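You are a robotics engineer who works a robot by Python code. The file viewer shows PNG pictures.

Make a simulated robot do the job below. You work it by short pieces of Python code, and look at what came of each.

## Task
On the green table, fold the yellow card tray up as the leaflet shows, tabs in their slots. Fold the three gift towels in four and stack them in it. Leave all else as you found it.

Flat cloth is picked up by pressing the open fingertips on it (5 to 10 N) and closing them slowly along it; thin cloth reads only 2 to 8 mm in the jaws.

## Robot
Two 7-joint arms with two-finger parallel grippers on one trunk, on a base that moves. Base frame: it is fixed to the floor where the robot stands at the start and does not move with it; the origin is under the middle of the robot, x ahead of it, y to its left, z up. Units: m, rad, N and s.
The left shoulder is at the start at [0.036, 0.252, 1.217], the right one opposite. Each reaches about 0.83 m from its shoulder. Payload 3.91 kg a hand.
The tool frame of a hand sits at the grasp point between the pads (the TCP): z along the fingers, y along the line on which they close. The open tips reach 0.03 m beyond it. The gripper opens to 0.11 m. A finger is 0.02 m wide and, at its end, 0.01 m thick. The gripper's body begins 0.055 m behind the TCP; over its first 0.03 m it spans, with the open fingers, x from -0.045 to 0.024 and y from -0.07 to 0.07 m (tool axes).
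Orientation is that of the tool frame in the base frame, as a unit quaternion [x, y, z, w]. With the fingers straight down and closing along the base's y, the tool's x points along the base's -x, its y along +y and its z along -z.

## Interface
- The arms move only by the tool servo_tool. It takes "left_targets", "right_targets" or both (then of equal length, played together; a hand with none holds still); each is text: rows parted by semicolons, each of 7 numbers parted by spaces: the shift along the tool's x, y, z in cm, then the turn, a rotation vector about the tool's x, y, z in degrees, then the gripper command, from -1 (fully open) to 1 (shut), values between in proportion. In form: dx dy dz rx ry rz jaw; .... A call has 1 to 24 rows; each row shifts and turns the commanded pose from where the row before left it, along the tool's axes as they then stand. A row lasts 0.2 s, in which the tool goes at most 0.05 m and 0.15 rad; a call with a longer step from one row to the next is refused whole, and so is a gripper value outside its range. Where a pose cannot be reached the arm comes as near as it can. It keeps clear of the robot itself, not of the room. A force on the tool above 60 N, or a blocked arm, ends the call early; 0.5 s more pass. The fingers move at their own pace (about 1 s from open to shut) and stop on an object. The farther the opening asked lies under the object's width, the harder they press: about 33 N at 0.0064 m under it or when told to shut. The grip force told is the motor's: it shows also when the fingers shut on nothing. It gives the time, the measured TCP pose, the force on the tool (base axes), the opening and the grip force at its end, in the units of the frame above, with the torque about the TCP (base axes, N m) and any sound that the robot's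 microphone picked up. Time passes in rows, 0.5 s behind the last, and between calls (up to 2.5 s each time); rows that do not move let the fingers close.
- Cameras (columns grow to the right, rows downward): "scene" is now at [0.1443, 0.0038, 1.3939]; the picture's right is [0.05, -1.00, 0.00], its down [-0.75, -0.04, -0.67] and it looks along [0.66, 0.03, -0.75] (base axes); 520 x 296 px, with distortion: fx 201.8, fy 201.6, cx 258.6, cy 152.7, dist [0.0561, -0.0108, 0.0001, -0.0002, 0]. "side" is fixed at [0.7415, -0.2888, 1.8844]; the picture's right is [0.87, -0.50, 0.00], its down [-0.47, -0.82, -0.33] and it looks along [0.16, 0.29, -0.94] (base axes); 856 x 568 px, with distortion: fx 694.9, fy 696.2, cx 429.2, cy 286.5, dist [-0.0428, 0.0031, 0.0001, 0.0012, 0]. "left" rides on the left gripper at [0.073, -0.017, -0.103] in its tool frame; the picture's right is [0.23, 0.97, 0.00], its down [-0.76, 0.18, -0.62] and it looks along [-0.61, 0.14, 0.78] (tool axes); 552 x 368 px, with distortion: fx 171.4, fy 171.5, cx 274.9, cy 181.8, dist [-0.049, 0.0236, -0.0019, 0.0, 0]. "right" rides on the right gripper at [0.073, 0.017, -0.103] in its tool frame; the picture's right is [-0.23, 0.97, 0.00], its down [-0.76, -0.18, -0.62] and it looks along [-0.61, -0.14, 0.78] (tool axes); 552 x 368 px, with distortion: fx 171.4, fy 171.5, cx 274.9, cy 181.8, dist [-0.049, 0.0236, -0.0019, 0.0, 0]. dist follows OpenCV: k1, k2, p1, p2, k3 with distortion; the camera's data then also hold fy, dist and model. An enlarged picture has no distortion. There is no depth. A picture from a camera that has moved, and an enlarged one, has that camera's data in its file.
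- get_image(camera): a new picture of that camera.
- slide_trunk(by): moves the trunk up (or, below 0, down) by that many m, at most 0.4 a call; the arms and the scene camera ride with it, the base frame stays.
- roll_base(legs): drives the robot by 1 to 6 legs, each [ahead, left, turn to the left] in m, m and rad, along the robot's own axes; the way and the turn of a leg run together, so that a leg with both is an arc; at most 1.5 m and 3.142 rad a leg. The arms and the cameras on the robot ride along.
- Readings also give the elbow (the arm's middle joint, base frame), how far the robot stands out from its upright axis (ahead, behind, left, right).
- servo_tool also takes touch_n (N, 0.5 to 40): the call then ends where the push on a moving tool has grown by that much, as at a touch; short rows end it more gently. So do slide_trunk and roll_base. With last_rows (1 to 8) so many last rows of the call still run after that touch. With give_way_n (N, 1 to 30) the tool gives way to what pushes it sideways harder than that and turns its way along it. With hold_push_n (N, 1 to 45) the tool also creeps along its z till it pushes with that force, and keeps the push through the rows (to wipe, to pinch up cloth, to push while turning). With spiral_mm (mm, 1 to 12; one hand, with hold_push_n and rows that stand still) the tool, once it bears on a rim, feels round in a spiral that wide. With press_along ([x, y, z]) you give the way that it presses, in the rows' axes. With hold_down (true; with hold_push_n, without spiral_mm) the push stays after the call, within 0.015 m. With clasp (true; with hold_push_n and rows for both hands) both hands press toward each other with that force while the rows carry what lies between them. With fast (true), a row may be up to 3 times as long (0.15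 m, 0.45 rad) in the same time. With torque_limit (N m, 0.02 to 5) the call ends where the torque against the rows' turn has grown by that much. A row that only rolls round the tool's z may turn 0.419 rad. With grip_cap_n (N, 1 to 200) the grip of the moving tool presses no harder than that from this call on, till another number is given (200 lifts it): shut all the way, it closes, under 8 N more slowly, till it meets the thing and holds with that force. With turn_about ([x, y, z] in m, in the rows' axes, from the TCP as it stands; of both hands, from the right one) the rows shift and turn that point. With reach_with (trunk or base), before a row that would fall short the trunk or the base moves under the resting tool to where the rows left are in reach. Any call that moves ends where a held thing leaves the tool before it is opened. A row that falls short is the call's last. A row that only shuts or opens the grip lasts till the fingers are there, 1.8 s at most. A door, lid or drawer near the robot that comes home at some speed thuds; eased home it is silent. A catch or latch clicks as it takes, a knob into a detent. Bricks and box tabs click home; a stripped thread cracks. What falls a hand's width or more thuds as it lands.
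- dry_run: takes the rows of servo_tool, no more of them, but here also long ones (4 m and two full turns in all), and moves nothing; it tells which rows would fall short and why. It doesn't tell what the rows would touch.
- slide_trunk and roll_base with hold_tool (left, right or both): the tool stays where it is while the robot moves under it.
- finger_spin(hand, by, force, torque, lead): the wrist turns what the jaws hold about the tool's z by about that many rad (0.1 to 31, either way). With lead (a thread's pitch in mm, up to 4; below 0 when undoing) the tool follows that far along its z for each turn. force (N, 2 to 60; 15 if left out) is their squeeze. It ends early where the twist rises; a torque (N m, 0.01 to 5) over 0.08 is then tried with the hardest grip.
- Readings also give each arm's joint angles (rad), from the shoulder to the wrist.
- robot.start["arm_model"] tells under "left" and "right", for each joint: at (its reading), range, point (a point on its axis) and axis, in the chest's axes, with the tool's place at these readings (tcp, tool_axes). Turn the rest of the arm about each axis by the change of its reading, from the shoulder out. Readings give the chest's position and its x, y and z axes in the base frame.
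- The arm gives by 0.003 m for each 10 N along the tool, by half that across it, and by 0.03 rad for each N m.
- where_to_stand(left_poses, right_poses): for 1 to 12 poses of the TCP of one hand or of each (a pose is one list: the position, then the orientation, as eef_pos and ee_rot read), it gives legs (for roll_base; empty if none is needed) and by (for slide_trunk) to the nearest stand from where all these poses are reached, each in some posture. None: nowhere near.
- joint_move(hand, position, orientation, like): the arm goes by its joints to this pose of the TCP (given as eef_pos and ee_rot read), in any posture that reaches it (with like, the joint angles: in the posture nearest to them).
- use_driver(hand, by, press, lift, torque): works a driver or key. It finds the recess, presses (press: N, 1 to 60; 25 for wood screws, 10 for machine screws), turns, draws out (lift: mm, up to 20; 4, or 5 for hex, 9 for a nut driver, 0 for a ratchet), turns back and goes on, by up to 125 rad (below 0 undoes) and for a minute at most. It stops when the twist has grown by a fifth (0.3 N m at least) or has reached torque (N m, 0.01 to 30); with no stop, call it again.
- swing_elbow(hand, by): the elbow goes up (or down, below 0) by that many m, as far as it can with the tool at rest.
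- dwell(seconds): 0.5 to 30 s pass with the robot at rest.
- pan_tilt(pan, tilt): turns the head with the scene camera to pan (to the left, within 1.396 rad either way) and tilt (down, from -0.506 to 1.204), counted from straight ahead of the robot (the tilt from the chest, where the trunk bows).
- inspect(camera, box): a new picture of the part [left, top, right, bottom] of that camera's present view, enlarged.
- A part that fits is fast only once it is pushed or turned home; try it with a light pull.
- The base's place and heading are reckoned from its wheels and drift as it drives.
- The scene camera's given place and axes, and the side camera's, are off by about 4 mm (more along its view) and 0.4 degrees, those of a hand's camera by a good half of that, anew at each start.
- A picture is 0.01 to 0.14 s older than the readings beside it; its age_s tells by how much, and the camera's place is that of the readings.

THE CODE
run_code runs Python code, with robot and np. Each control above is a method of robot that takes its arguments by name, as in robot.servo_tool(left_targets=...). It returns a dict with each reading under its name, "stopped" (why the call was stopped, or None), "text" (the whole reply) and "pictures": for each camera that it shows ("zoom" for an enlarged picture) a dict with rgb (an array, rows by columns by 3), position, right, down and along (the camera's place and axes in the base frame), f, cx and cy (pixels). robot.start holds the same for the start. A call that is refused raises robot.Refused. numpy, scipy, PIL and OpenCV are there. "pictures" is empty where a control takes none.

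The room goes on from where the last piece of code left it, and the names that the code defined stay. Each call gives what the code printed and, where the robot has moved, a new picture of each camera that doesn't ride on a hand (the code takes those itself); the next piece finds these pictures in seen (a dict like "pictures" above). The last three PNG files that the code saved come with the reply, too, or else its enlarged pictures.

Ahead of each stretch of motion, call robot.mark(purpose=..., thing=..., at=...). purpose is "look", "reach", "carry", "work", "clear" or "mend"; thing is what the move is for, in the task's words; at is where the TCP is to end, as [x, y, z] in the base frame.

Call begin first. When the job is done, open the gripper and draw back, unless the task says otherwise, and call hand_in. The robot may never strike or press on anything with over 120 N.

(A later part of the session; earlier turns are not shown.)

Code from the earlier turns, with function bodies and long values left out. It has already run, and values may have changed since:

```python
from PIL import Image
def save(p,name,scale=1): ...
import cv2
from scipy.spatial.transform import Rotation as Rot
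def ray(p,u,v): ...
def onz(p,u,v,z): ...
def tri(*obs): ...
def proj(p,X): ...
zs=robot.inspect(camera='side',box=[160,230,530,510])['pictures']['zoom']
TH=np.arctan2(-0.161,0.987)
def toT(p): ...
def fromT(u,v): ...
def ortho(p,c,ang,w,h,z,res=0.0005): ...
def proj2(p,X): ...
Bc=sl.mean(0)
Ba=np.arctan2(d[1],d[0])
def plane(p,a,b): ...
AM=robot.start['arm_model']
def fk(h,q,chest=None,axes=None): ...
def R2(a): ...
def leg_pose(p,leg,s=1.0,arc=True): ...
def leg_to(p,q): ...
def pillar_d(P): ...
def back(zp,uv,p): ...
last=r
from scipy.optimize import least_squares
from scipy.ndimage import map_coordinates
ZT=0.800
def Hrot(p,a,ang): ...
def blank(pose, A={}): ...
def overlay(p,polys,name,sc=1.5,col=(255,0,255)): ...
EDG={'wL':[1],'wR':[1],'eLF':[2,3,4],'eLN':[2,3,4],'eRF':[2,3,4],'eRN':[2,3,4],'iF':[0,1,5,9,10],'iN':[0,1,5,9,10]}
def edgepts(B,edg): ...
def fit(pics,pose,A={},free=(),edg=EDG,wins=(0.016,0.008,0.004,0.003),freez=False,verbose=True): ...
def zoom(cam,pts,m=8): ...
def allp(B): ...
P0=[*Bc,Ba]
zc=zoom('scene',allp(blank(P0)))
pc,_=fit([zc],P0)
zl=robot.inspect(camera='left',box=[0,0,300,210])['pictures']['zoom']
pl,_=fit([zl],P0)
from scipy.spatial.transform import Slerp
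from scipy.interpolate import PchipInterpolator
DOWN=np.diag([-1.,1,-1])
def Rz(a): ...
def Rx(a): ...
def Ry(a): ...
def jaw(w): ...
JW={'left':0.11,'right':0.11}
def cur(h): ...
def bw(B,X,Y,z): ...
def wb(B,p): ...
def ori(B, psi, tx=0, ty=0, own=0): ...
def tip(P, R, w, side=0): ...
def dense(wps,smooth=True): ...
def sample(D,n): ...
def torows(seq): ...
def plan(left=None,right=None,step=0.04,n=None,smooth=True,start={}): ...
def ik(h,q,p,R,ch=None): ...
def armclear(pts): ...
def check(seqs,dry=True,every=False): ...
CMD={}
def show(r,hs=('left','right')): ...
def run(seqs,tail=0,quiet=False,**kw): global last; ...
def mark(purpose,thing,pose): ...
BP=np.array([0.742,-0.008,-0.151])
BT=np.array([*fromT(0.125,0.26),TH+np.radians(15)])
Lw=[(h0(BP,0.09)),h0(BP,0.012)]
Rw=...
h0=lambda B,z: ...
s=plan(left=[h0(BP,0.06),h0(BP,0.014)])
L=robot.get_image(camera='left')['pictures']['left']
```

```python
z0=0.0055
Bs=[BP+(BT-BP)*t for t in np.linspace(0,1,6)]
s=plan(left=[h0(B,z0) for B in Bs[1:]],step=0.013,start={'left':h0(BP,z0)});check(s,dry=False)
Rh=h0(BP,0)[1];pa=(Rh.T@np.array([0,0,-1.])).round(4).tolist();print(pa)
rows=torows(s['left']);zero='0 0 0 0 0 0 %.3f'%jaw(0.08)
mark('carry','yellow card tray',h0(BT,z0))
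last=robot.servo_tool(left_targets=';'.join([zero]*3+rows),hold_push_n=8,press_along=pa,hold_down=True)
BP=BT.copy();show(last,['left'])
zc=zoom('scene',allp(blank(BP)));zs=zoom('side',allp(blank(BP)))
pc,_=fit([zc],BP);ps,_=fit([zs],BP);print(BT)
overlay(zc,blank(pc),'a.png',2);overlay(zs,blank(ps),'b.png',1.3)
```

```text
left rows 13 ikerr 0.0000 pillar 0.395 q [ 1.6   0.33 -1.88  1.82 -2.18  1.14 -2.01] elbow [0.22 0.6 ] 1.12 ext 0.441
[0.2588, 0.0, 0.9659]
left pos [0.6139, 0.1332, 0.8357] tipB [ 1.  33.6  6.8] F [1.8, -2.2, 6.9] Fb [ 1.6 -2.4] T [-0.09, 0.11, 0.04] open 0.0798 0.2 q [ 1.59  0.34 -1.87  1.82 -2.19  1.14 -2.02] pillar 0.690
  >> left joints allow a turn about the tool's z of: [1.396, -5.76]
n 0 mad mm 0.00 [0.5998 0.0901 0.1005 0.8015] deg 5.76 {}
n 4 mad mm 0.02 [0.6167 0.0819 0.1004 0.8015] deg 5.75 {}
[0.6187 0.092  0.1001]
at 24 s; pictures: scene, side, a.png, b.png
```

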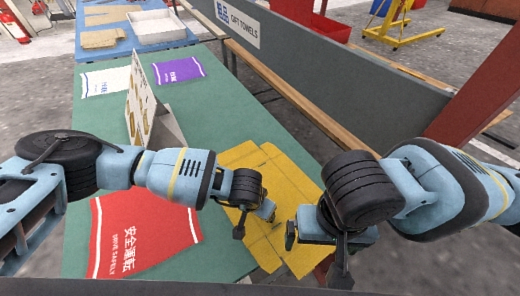

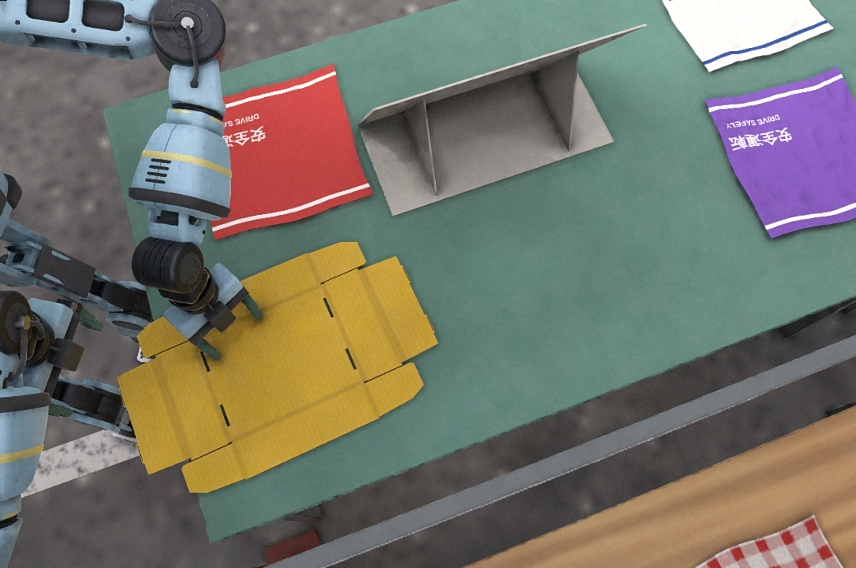

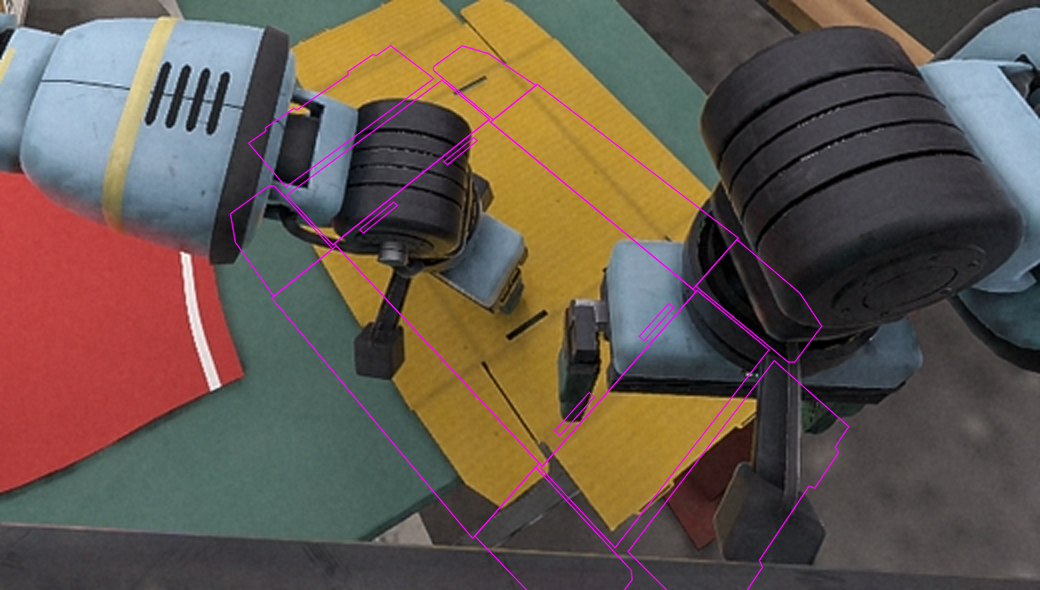

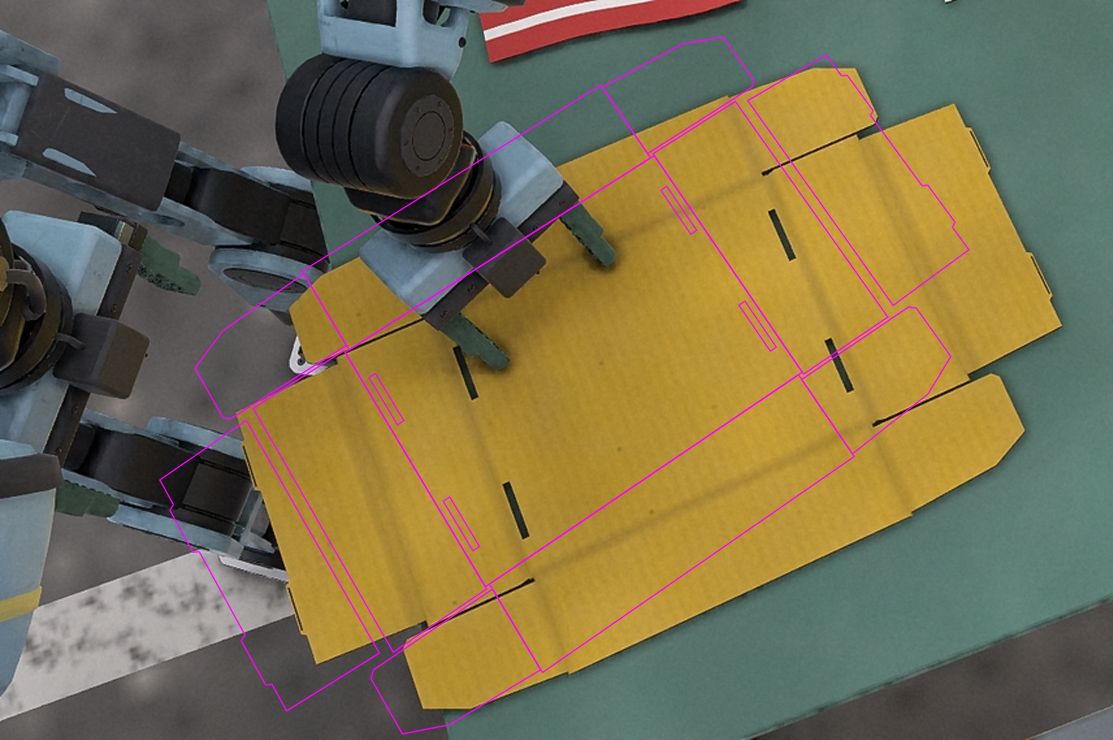

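```python
a=np.array([onz(zs,u/1.3,v/1.3,0.8015)[:2] for u,v in [(465,373),(516,510),(782,235),(839,365)]]);c=a.mean(0);d=a[2:].mean(0)-a[:2].mean(0)
BP=np.array([*c,np.arctan2(d[1],d[0])])
zs=zoom('side',allp(blank(BP)));ps,_=fit([zs],BP);pc,_=fit([zc],BP)
L=robot.get_image(camera='left')['pictures']['left'];pl,_=fit([L],BP);fit([L],pl,freez=True)
BP=ps[:3];print(toT(BP),np.degrees(BP[2]-TH));show(last,['left'])
z=robot.inspect(camera='side',box=[170,270,313,380])['pictures']['zoom'];save(z,'a.png',1.5)
z=robot.inspect(camera='left',box=[180,100,370,220])['pictures']['zoom'];save(z,'b.png',2)
print(last['text'])
```

```text
n 76 mad mm 0.20 [ 0.6583  0.0533 -0.0819  0.8015] deg -4.69 {}
n 36 mad mm 0.08 [ 0.6605  0.0559 -0.0758  0.8015] deg -4.34 {}
n 29 mad mm 0.12 [ 0.6565  0.0563 -0.0837  0.8015] deg -4.80 {}
n 31 mad mm 0.08 [ 0.6502  0.0569 -0.0809  0.804 ] deg -4.63 {}
[0.1703 0.2282] 4.572418319727945
left pos [0.6139, 0.1332, 0.8357] tipB [-47.8  68.6   6.8] F [1.8, -2.2, 6.9] Fb [ 2. -2.] T [-0.09, 0.11, 0.04] open 0.0798 0.2 q [ 1.59  0.34 -1.87  1.82 -2.19  1.14 -2.02] pillar 0.690
  >> left joints allow a turn about the tool's z of: [1.396, -5.76]
time_s: 24.2
left_eef_pos: [0.6139, 0.1332, 0.8357]
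left_ee_rot: [0.583, 0.801, -0.08, 0.109]
left_wrist_force: [1.8, -2.2, 6.9]
left_still pressing with: 8
left_ft_torque: [-0.09, 0.11, 0.04]
left_opening: 0.0798
left_finger_force: 0.2
left_joint angles: [1.59, 0.335, -1.869, 1.819, -2.189, 1.141, -2.019]
left_elbow: [0.7691, 0.418, 1.12]
right_eef_pos: [0.4318, 0.1279, 0.9909]
right_ee_rot: [0.351, 0.936, 0.0, -0.004]
right_wrist_force: [-0.5, 0.0, 0.1]
right_ft_torque: [-0.01, -0.06, 0.0]
right_opening: 0.11
right_finger_force: 0.1
right_joint angles: [1.473, 0.559, -1.333, 2.403, 1.367, -1.829, 1.782]
right_elbow: [0.2629, -0.1199, 1.1089]
left joints allow a turn about the tool's z of: [1.396, -5.76]
trunk travel left (down, up): [-0.471, 0.043]
robot x, y, heading: [0.2893, 0.3924, -0.718]
stands out: [0.46, 0.28, 0.4, 0.47]
chest position: [0.3027, 0.3799, 1.2224]
chest axes: [[0.7235, -0.6258, -0.2914], [0.6542, 0.7563, 0.0001], [0.2203, -0.1907, 0.9566]]
head pan, tilt: [0.049, 0.843]
stops so far: 1
at 24 s; pictures: a.png, b.png
```

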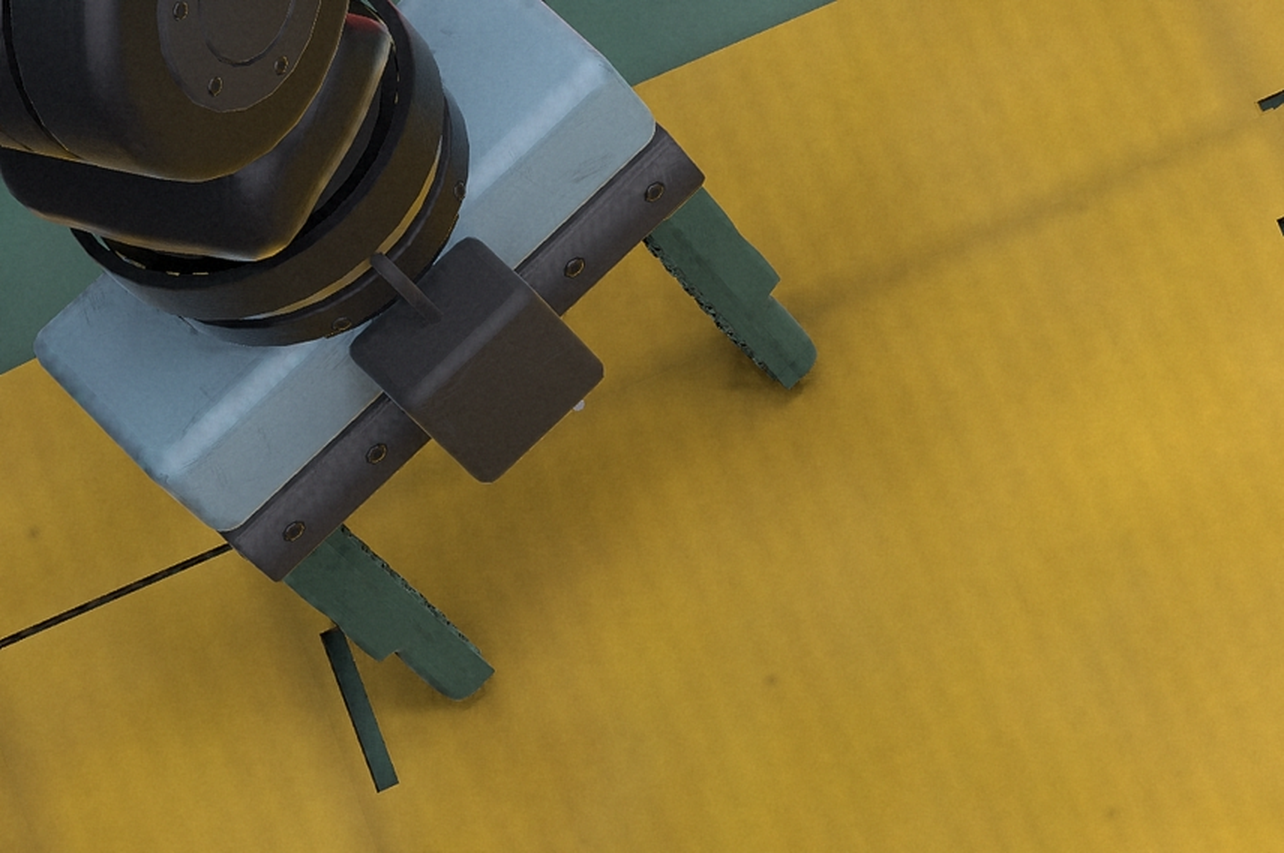

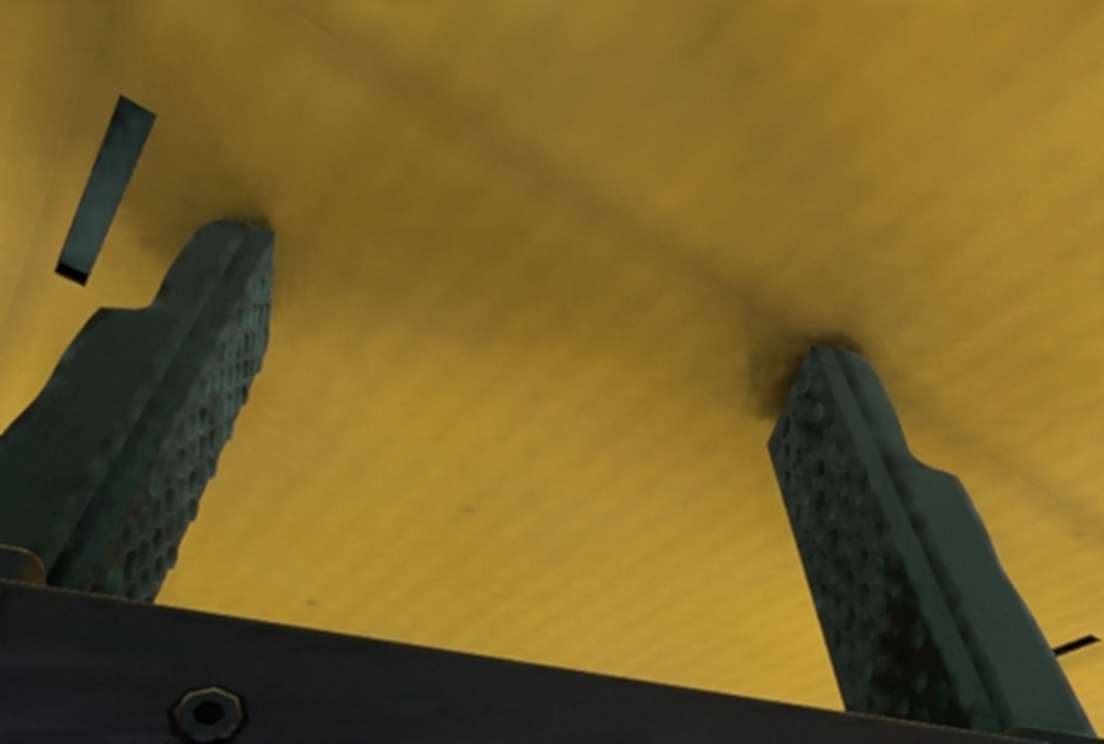

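```python
BP=np.array([0.657,0.0555,-0.082])
hR=lambda z:tip(bw(BP,0,-0.025,z),ori(BP,80,own=12),0.08)
eL=lambda Y,z,t=-2.5,w=0.08:tip(bw(BP,0,Y,z),ori(BP,0,tx=t),w,+1)
c=cur('left')
Lw=[(c[0]+[0,0.008,0.025],c[1],0.08),tip(bw(BP,-0.01,0.115,0.04),ori(BP,-15,tx=-2.5),0.08),eL(0.162,0.014)]
Rw=[tip(bw(BP,-0.11,-0.03,0.11),ori(BP,25,own=6),0.09),hR(0.04),hR(0.016)]
s=plan(left=Lw,right=Rw);check(s)
```

```text
left rows 18 ikerr 0.0002 pillar 0.410 q [ 1.51  0.48 -1.67  1.77 -1.96  1.34 -1.16] elbow [0.23 0.65] 1.1 ext 0.453
right rows 18 ikerr 0.0000 pillar 0.097 q [ 1.46  0.26 -1.49  1.23  1.4  -1.32 -1.09] elbow [-0.12  0.06] 1.09 ext 0.558
every row is in reach
at 24 s; pictures: scene, side
```

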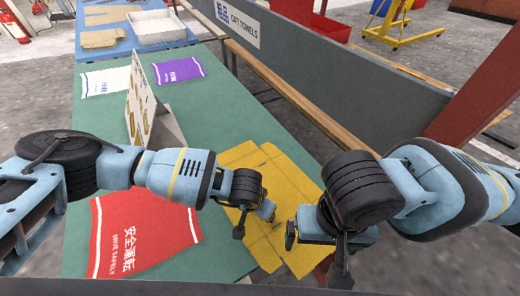

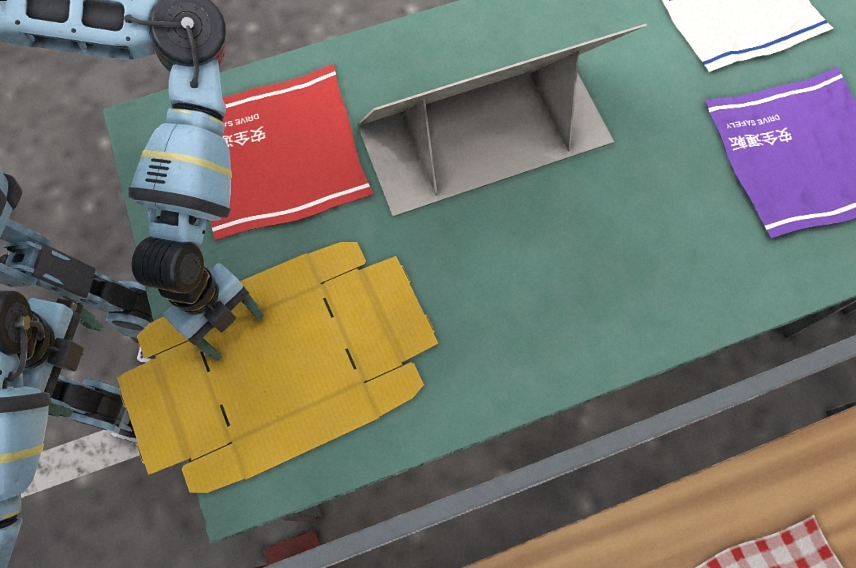

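```python
mark('reach','yellow card tray',eL(0.162,0.003))
s1={h:v[:9] for h,v in s.items()};s2={h:v[8:] for h,v in s.items()}
check(s1,dry=False)
run(s1);print(toT(last['right_elbow']),last['right_elbow'])
check(s2,dry=False)
```

```text
left rows 8 ikerr 0.0002 pillar 0.410 q [ 1.6   0.41 -1.76  1.88 -2.04  1.3  -1.65] elbow [0.23 0.63] 1.13 ext 0.427
right rows 8 ikerr 0.0000 pillar 0.111 q [ 1.51  0.62 -1.41  2.01  1.26 -1.57  0.43] elbow [-0.21 -0.02] 1.12 ext 0.394
left pos [0.6314, 0.1622, 0.8647] tipB [-32.2 100.6  35. ] F [0.4, -0.1, -0.1] Fb [ 0.4 -0.1] T [0.0, 0.05, -0.01] open 0.08 0.1 q [ 1.59  0.41 -1.76  1.87 -2.04  1.3  -1.67] pillar 0.715
right pos [0.5275, 0.0373, 0.9475] tipB [-125.1  -27.8  117.6] F [-0.1, 0.0, 0.4] Fb [-0.1 -0. ] T [0.0, -0.01, -0.01] open 0.093 0.1 q [ 1.55  0.62 -1.45  2.01  1.27 -1.54  0.43] pillar 0.134
  >> left joints allow a turn about the tool's z of: [1.396, -5.411]
  >> right joints allow a turn about the tool's z of: [2.793, -3.491]
[-0.2031 -0.0195] [0.2499, -0.131, 1.1291]
left rows 10 ikerr 0.0002 pillar 0.418 q [ 1.51  0.48 -1.67  1.77 -1.96  1.34 -1.16] elbow [0.23 0.65] 1.1 ext 0.452
right rows 10 ikerr 0.0000 pillar 0.095 q [ 1.48  0.26 -1.52  1.23  1.42 -1.3  -1.09] elbow [-0.12  0.06] 1.09 ext 0.558
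at 26 s; pictures: scene, side
```

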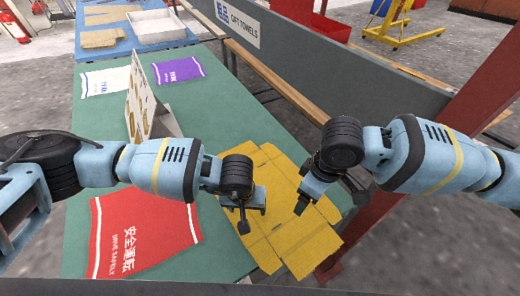

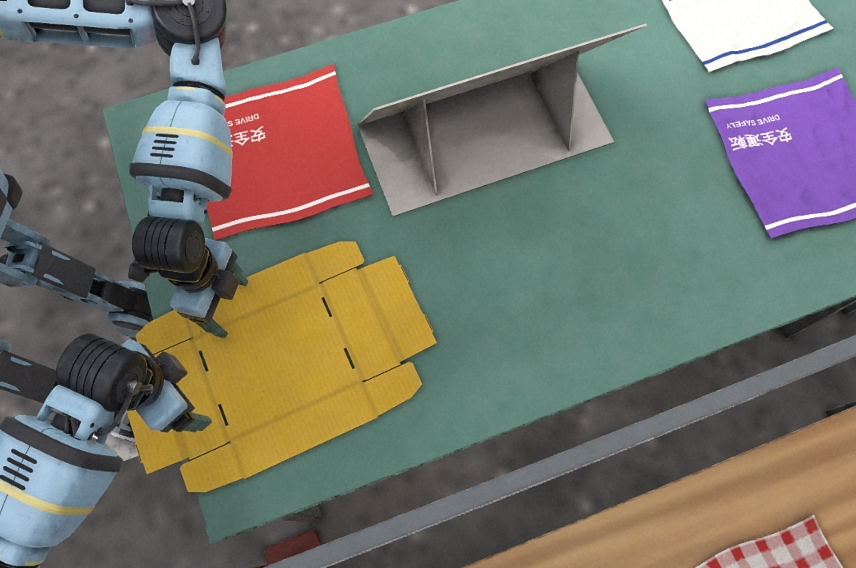

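```python
run(s2);print(toT(last['right_elbow']))
L=robot.get_image(camera='left')['pictures']['left'];Rr=robot.get_image(camera='right')['pictures']['right']
pl,_=fit([L],BP,freez=True);pr_,_=fit([Rr],BP,freez=True)
zs=zoom('side',allp(blank(BP)));ps,_=fit([zs],BP)
overlay(L,blank(pl),'l.png',2);overlay(Rr,blank(pr_),'r.png',2)
```

```text
left pos [0.6661, 0.1798, 0.8421] tipB [ -1.2 123.6  12.1] F [-0.1, -0.1, -0.3] Fb [-0.1 -0.1] T [0.02, 0.0, 0.0] open 0.08 0.0 q [ 1.5   0.47 -1.68  1.76 -1.96  1.34 -1.17] pillar 0.737
right pos [0.6534, 0.025, 0.845] tipB [ -0.1 -24.6  15.6] F [-0.3, 0.2, 0.1] Fb [-0.3  0.2] T [-0.05, -0.03, -0.02] open 0.08 0.1 q [ 1.48  0.26 -1.53  1.22  1.43 -1.29 -1.09] pillar 0.118
  >> left joints allow a turn about the tool's z of: [1.92, -4.887]
  >> right joints allow a turn about the tool's z of: [4.189, -1.92]
[-0.1177  0.0603]
n 22 mad mm 0.05 [ 0.6564  0.056  -0.0863  0.8039] deg -4.94 {}
n 20 mad mm 0.22 [ 0.6537  0.0574 -0.0848  0.797 ] deg -4.86 {}
n 79 mad mm 0.25 [ 0.6566  0.0553 -0.0824  0.8015] deg -4.72 {}
at 29 s; pictures: scene, side, l.png, r.png
```

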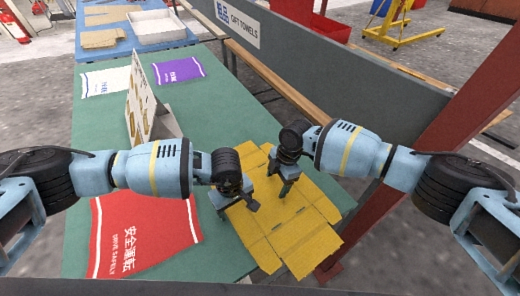

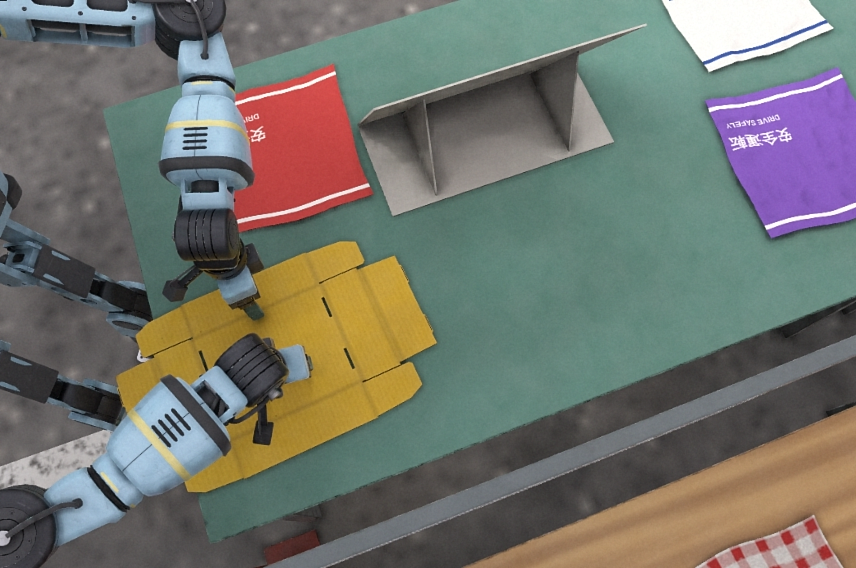

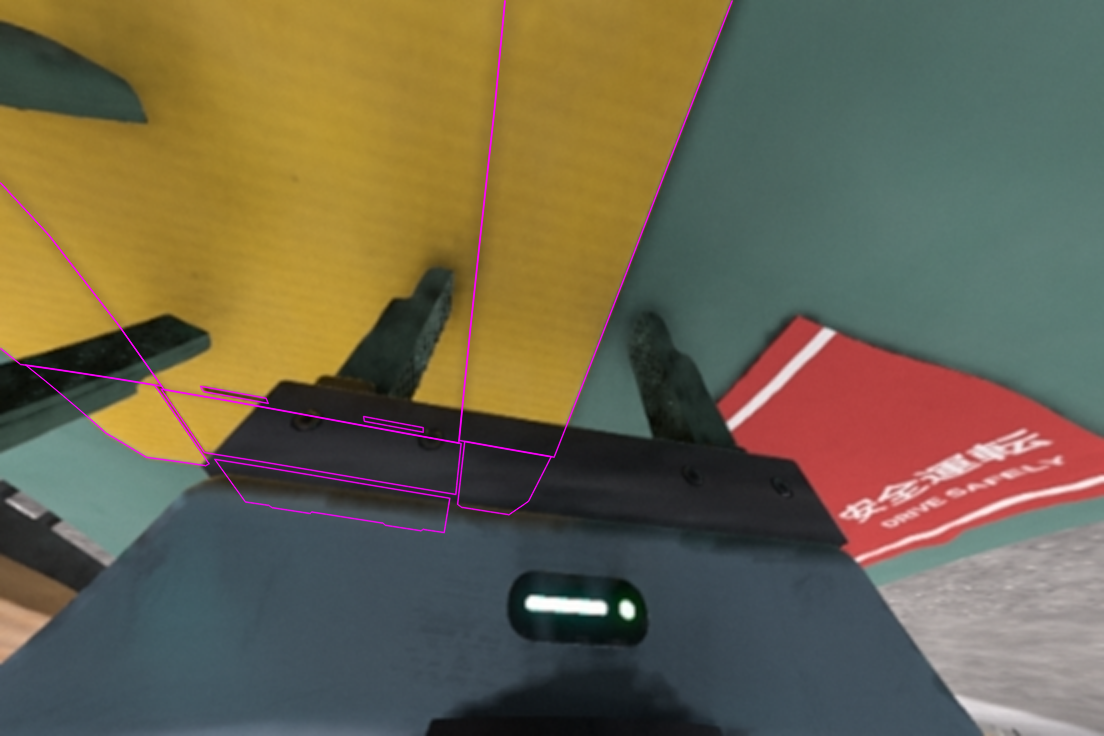

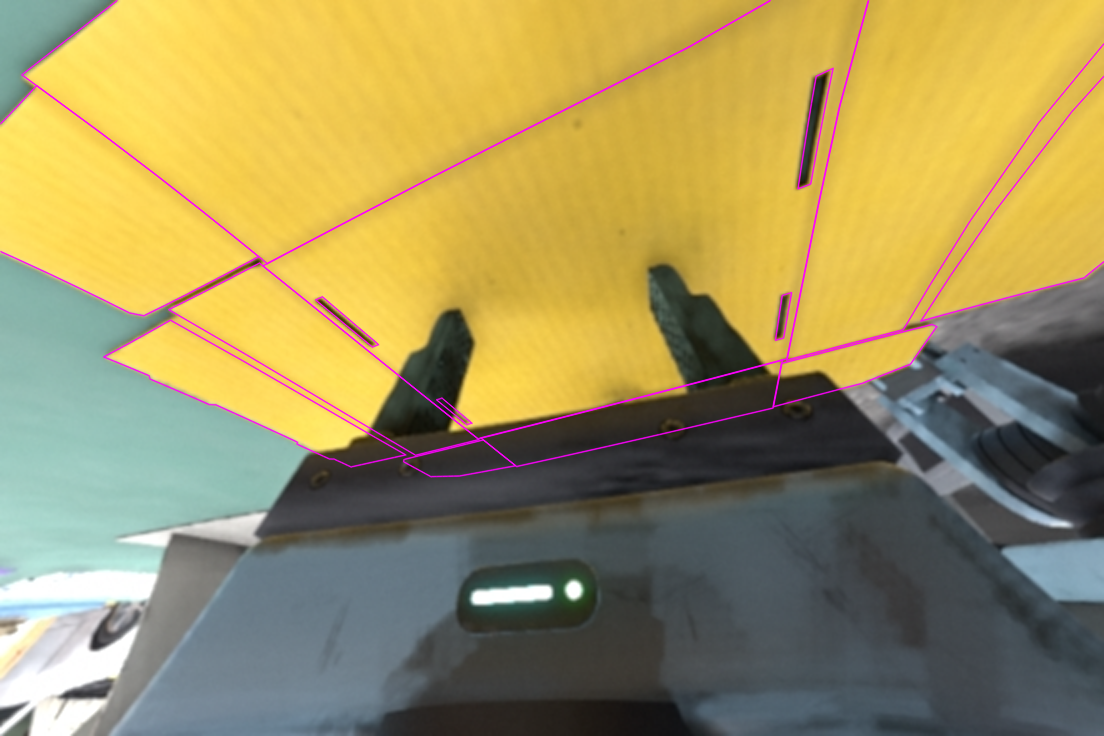

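```python
def vec(h,d): return (cur(h)[1].T@np.array(d,float)).round(4).tolist()
def dirB(X,Y,Z): return np.array([*(R2(BP[2])@[X,Y]),Z])
def rel(h,d,n=1,w=None):
    v=cur(h)[1].T@np.array(d,float)*100/n
    if w is not None: JW[h]=w
    return ['%.3f %.3f %.3f 0 0 0 %.3f'%(*v,jaw(JW[h]))]*n
def sv(h,rows,**kw):
    global last
    last=robot.servo_tool(**{h+'_targets':';'.join(rows)},**kw);show(last,[h]);return last
mark('work','yellow card tray',hR(0.0))
sv('right',rel('right',[0,0,-0.008],2)+rel('right',[0,0,0],5),hold_push_n=16,press_along=vec('right',[0,0,-1]),hold_down=True)
mark('reach','yellow card tray',eL(0.152,0.002))
sv('left',rel('left',dirB(0,-0.005,-0.006),1)+rel('left',[0,0,-0.008],4),touch_n=2.5)
print(last['right_wrist_force'],last['right_eef_pos'])
z=robot.inspect(camera='left',box=[260,120,370,194])['pictures']['zoom'];save(z,'a.png',2)
```

```text
right pos [0.6537, 0.0243, 0.8299] tipB [  0.2 -25.3   0.5] F [-3.3, -0.7, 13.9] Fb [-3.2 -1. ] T [-0.05, 0.28, 0.0] open 0.0804 1.0 q [ 1.46  0.24 -1.53  1.18  1.42 -1.28 -1.12] pillar 0.123
  >> left_mean force: [-0.04, -0.16, -0.56]
  >> right_mean force: [-3.62, -0.9, 17.16]
  >> right joints allow a turn about the tool's z of: [4.189, -1.745]
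left pos [0.6651, 0.175, 0.8327] tipB [ -1.7 118.7   2.7] F [0.3, 0.5, 2.2] Fb [0.3 0.5] T [-0.03, 0.06, -0.02] open 0.0799 0.1 q [ 1.48  0.45 -1.68  1.72 -1.97  1.33 -1.18] pillar 0.731
  >> left joints allow a turn about the tool's z of: [1.92, -4.887]
  >> stopped in row 5 (left hand): the force on the tool changed by as much as was asked; the commanded pose now lies on the row's line, as far along as the tool got
[-3.2, -0.5, 15.5] [0.6537, 0.0243, 0.8299]
at 32 s; pictures: scene, side, a.png
```

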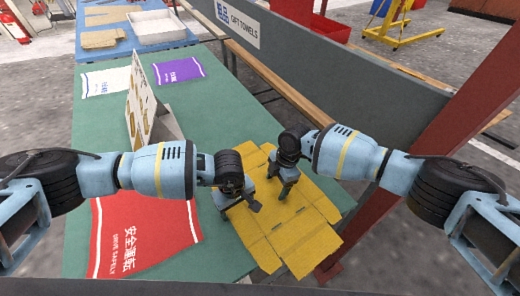

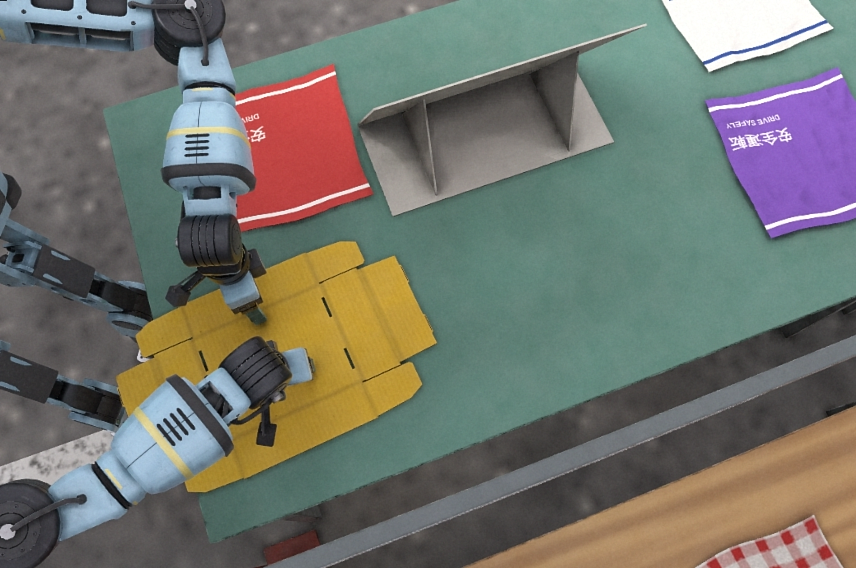

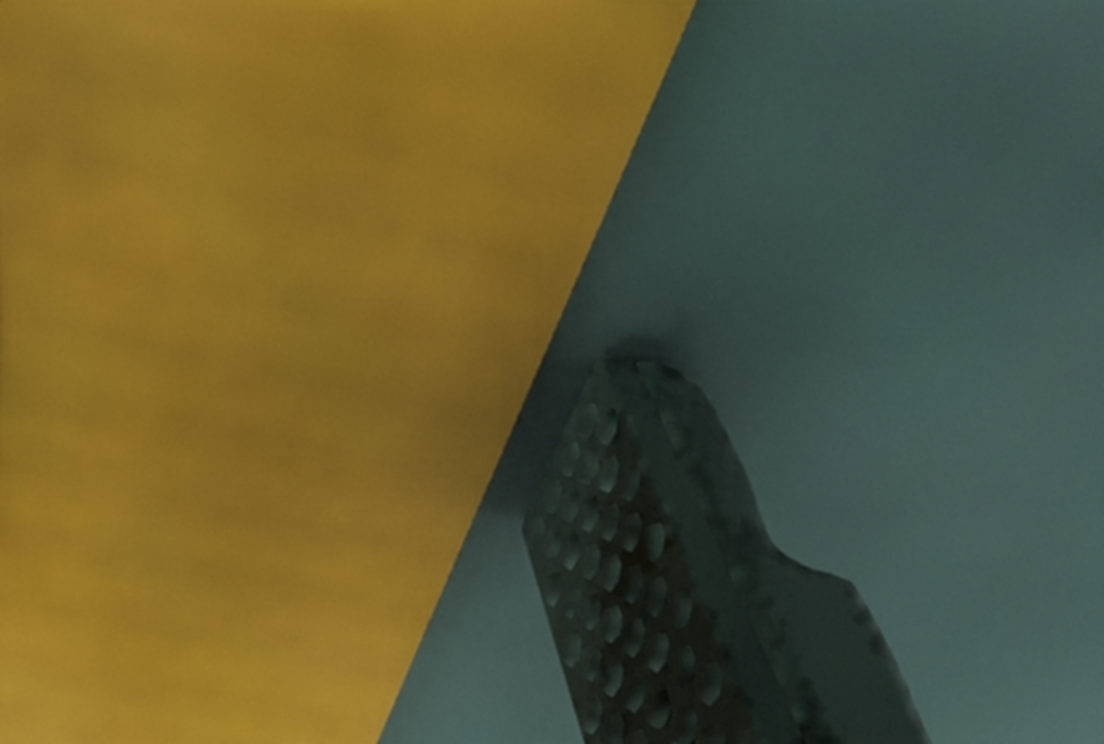

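```python
mark('work','yellow card tray',eL(0.152,0.002))
sv('left',rel('left',dirB(0,-0.010,-0.0003),6),touch_n=7)
print(last['right_wrist_force'],last['right_eef_pos'])
z=robot.inspect(camera='left',box=[260,120,370,194])['pictures']['zoom'];save(z,'a.png',2)
```

```text
left pos [0.6648, 0.1698, 0.8326] tipB [ -1.7 113.5   2.6] F [-0.4, 1.7, 1.2] Fb [-0.5  1.7] T [-0.02, 0.04, 0.0] open 0.0802 0.5 q [ 1.49  0.44 -1.68  1.7  -1.97  1.33 -1.19] pillar 0.725
  >> left joints allow a turn about the tool's z of: [1.92, -4.887]
  >> stopped in row 6 (left hand): the force on the tool changed by as much as was asked; the commanded pose now lies on the row's line, as far along as the tool got
[-3.3, -0.4, 14.8] [0.6537, 0.0243, 0.8299]
at 34 s; pictures: scene, side, a.png
```

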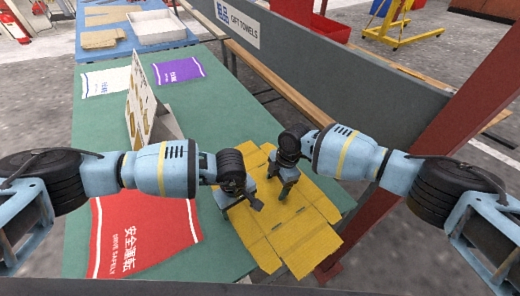

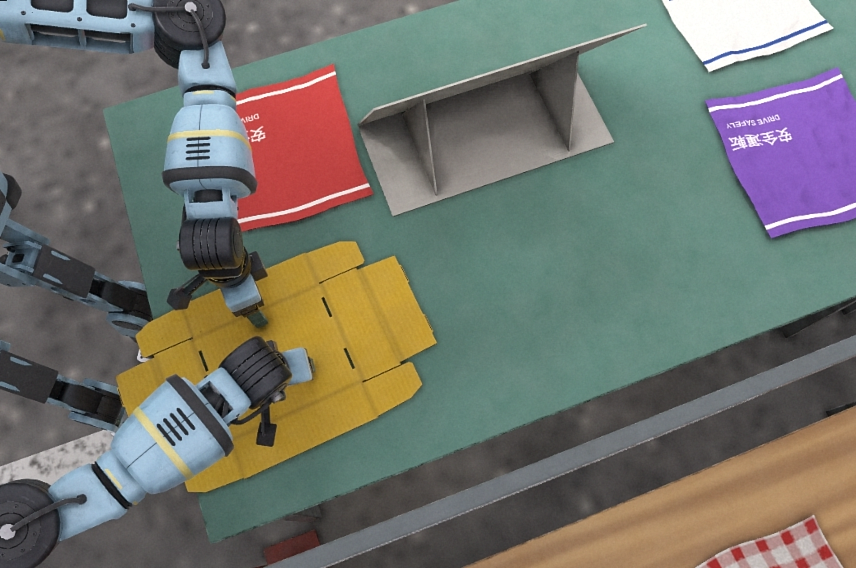

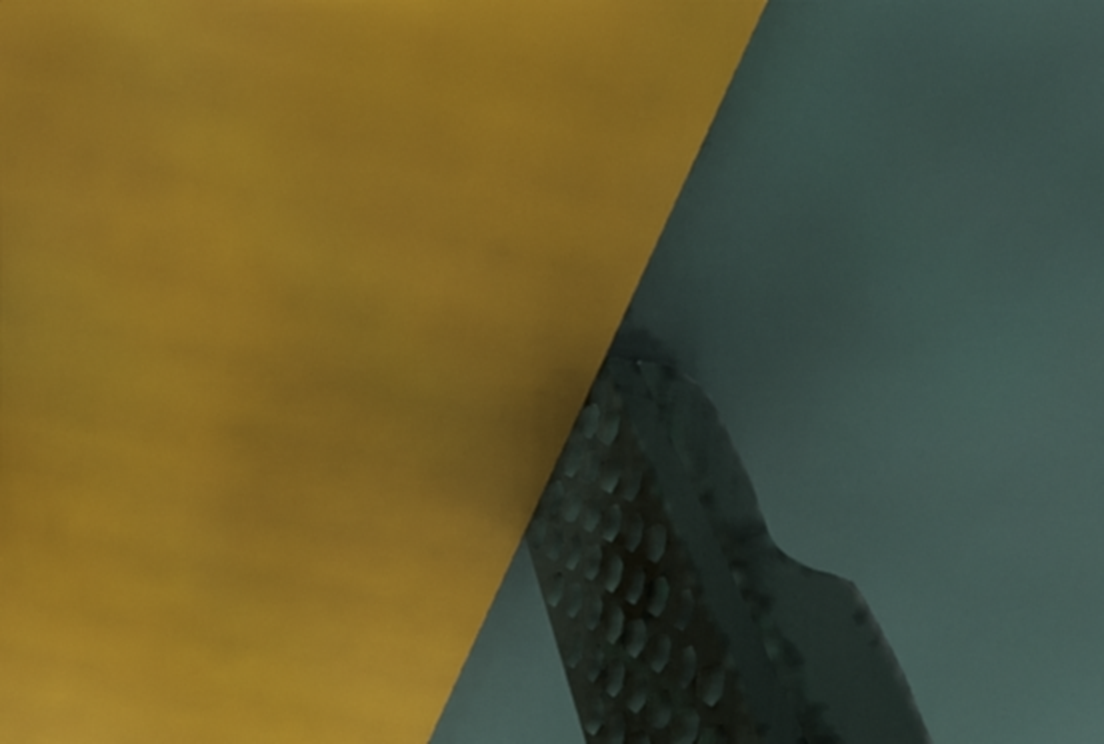

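```python
def arcrows(h,inward,Lr,angs):
    rows=[]
    for a,b in zip(angs[:-1],angs[1:]):
        a,b=np.radians([a,b]);d=np.array(inward)*Lr*(np.cos(a)-np.cos(b))+np.array([0,0,Lr*(np.sin(b)-np.sin(a))])
        rows+=rel(h,d)
    return rows
inw=dirB(0,-1,0)
mark('work','yellow card tray',eL(0.133,0.047))
angs=[0,0,0,0,1.5,3.5,6,9,12.5,16,20,24,28,32,36,40.5,45]
sv('left',arcrows('left',inw,0.0632,angs),hold_push_n=7,press_along=vec('left',inw),hold_down=True)
print(last['right_wrist_force'],last['right_eef_pos'])
L=robot.get_image(camera='left')['pictures']['left'];save(L,'l.png',2)
zc=zoom('scene',allp(blank(BP)));save(zc,'a.png',2)
```

```text
left pos [0.6614, 0.1343, 0.877] tipB [-2.1 77.9 47. ] F [-0.1, 0.0, -0.6] Fb [-0.1 -0. ] T [0.01, -0.01, 0.0] open 0.08 0.2 q [ 1.56  0.36 -1.62  1.64 -1.88  1.4  -1.2 ] pillar 0.697
  >> left joints allow a turn about the tool's z of: [1.745, -4.712]
[-1.9, -1.9, 16.1] [0.6541, 0.0236, 0.8298]
at 38 s; pictures: scene, side, l.png, a.png
```

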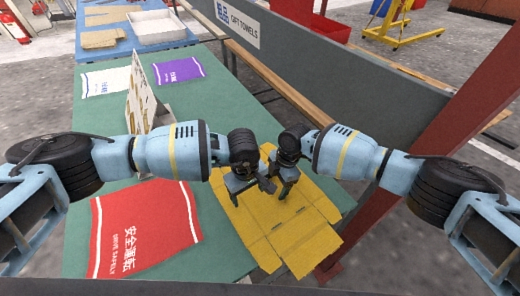

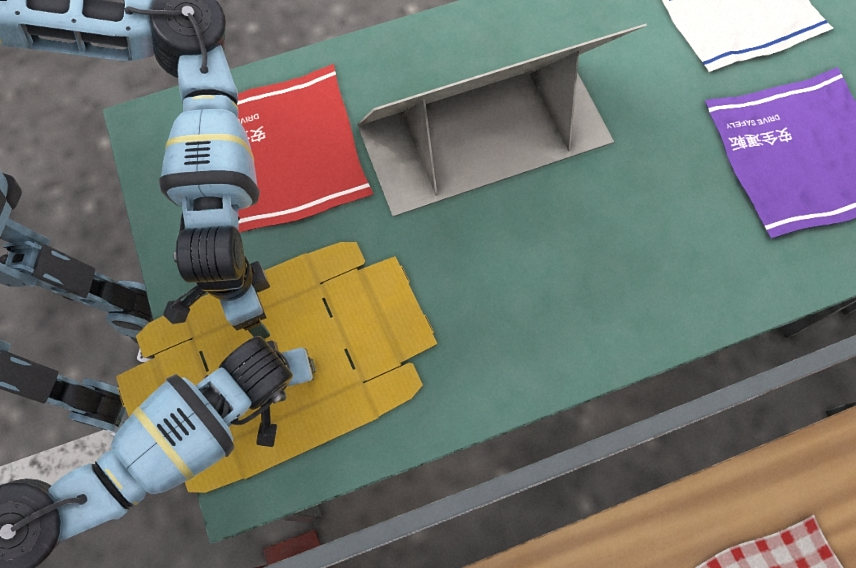

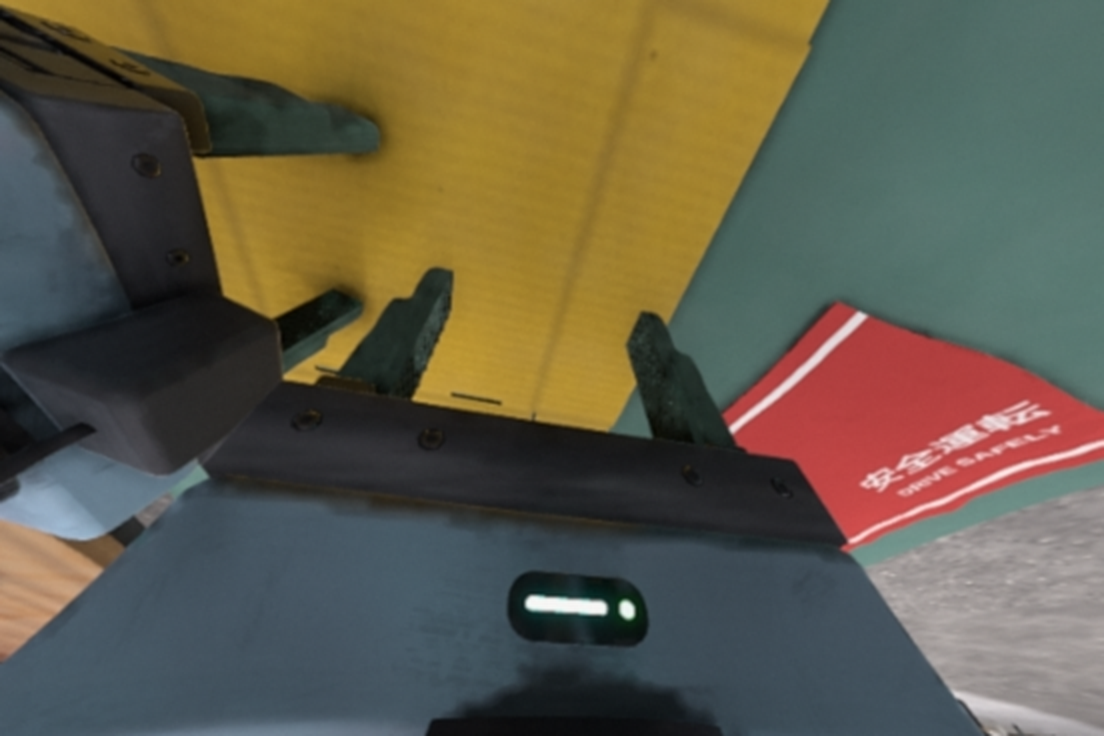

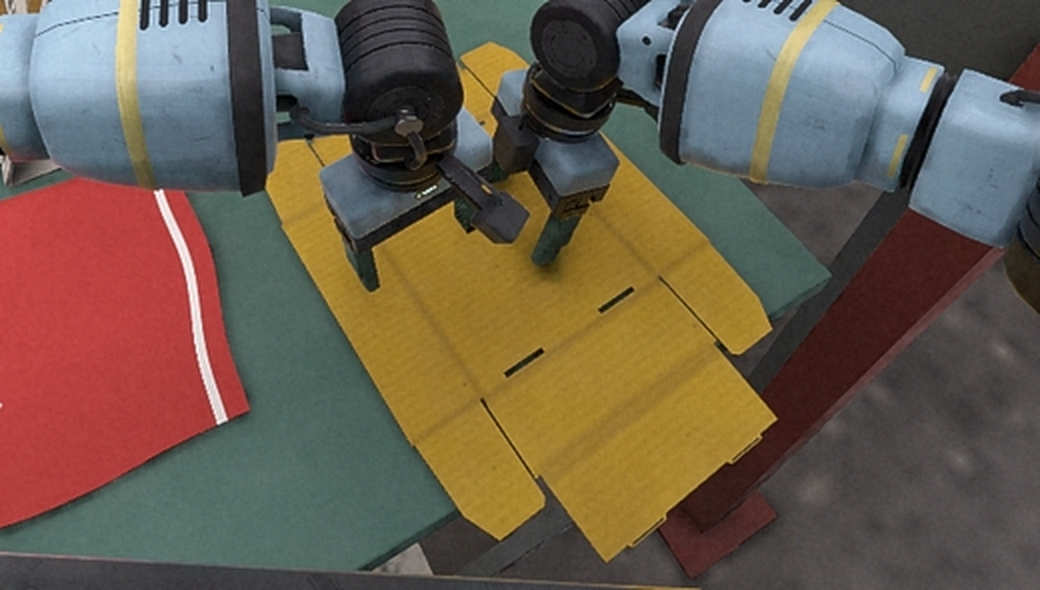

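```python
print(last['text'])
zs=zoom('side',allp(blank(BP)))
pc,A=fit([zc],BP,free=('wL',));ps,A=fit([zs],BP,free=('wL',))
z=robot.inspect(camera='scene',box=[225,225,311,285])['pictures']['zoom'];save(z,'a.png',2.5)
z=robot.inspect(camera='left',box=[300,0,430,100])['pictures']['zoom'];save(z,'b.png',2)
```

```text
time_s: 37.5
left_eef_pos: [0.6614, 0.1343, 0.877]
left_ee_rot: [0.044, 0.999, -0.017, -0.001]
left_wrist_force: [-0.1, 0.0, -0.6]
left_still pressing with: 7
left_ft_torque: [0.01, -0.01, 0.0]
left_opening: 0.08
left_finger_force: 0.2
left_joint angles: [1.557, 0.358, -1.625, 1.644, -1.885, 1.403, -1.197]
left_elbow: [0.7712, 0.424, 1.1168]
right_eef_pos: [0.6541, 0.0236, 0.8298]
right_ee_rot: [-0.609, 0.786, 0.064, 0.079]
right_wrist_force: [-1.9, -1.9, 16.1]
right_still pressing with: 16
right_ft_torque: [-0.07, 0.35, 0.0]
right_opening: 0.0802
right_finger_force: 0.7
right_joint angles: [1.461, 0.241, -1.531, 1.173, 1.415, -1.278, -1.117]
right_elbow: [0.3491, -0.0602, 1.087]
left joints allow a turn about the tool's z of: [1.745, -4.712]
trunk travel left (down, up): [-0.471, 0.043]
robot x, y, heading: [0.2893, 0.3924, -0.718]
stands out: [0.59, 0.28, 0.4, 0.37]
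chest position: [0.3014, 0.3804, 1.2228]
chest axes: [[0.7238, -0.626, -0.2902], [0.6542, 0.7564, 0.0002], [0.2194, -0.19, 0.957]]
head pan, tilt: [0.049, 0.843]
stops so far: 1
n 46 mad mm 0.00 [ 0.659   0.0565 -0.0765  0.8015] deg -4.39 {'wL': np.float64(-3.5)}
n 73 mad mm 0.06 [ 0.657   0.054  -0.0845  0.8015] deg -4.84 {'wL': np.float64(1.4)}
at 38 s; pictures: a.png, b.png
```

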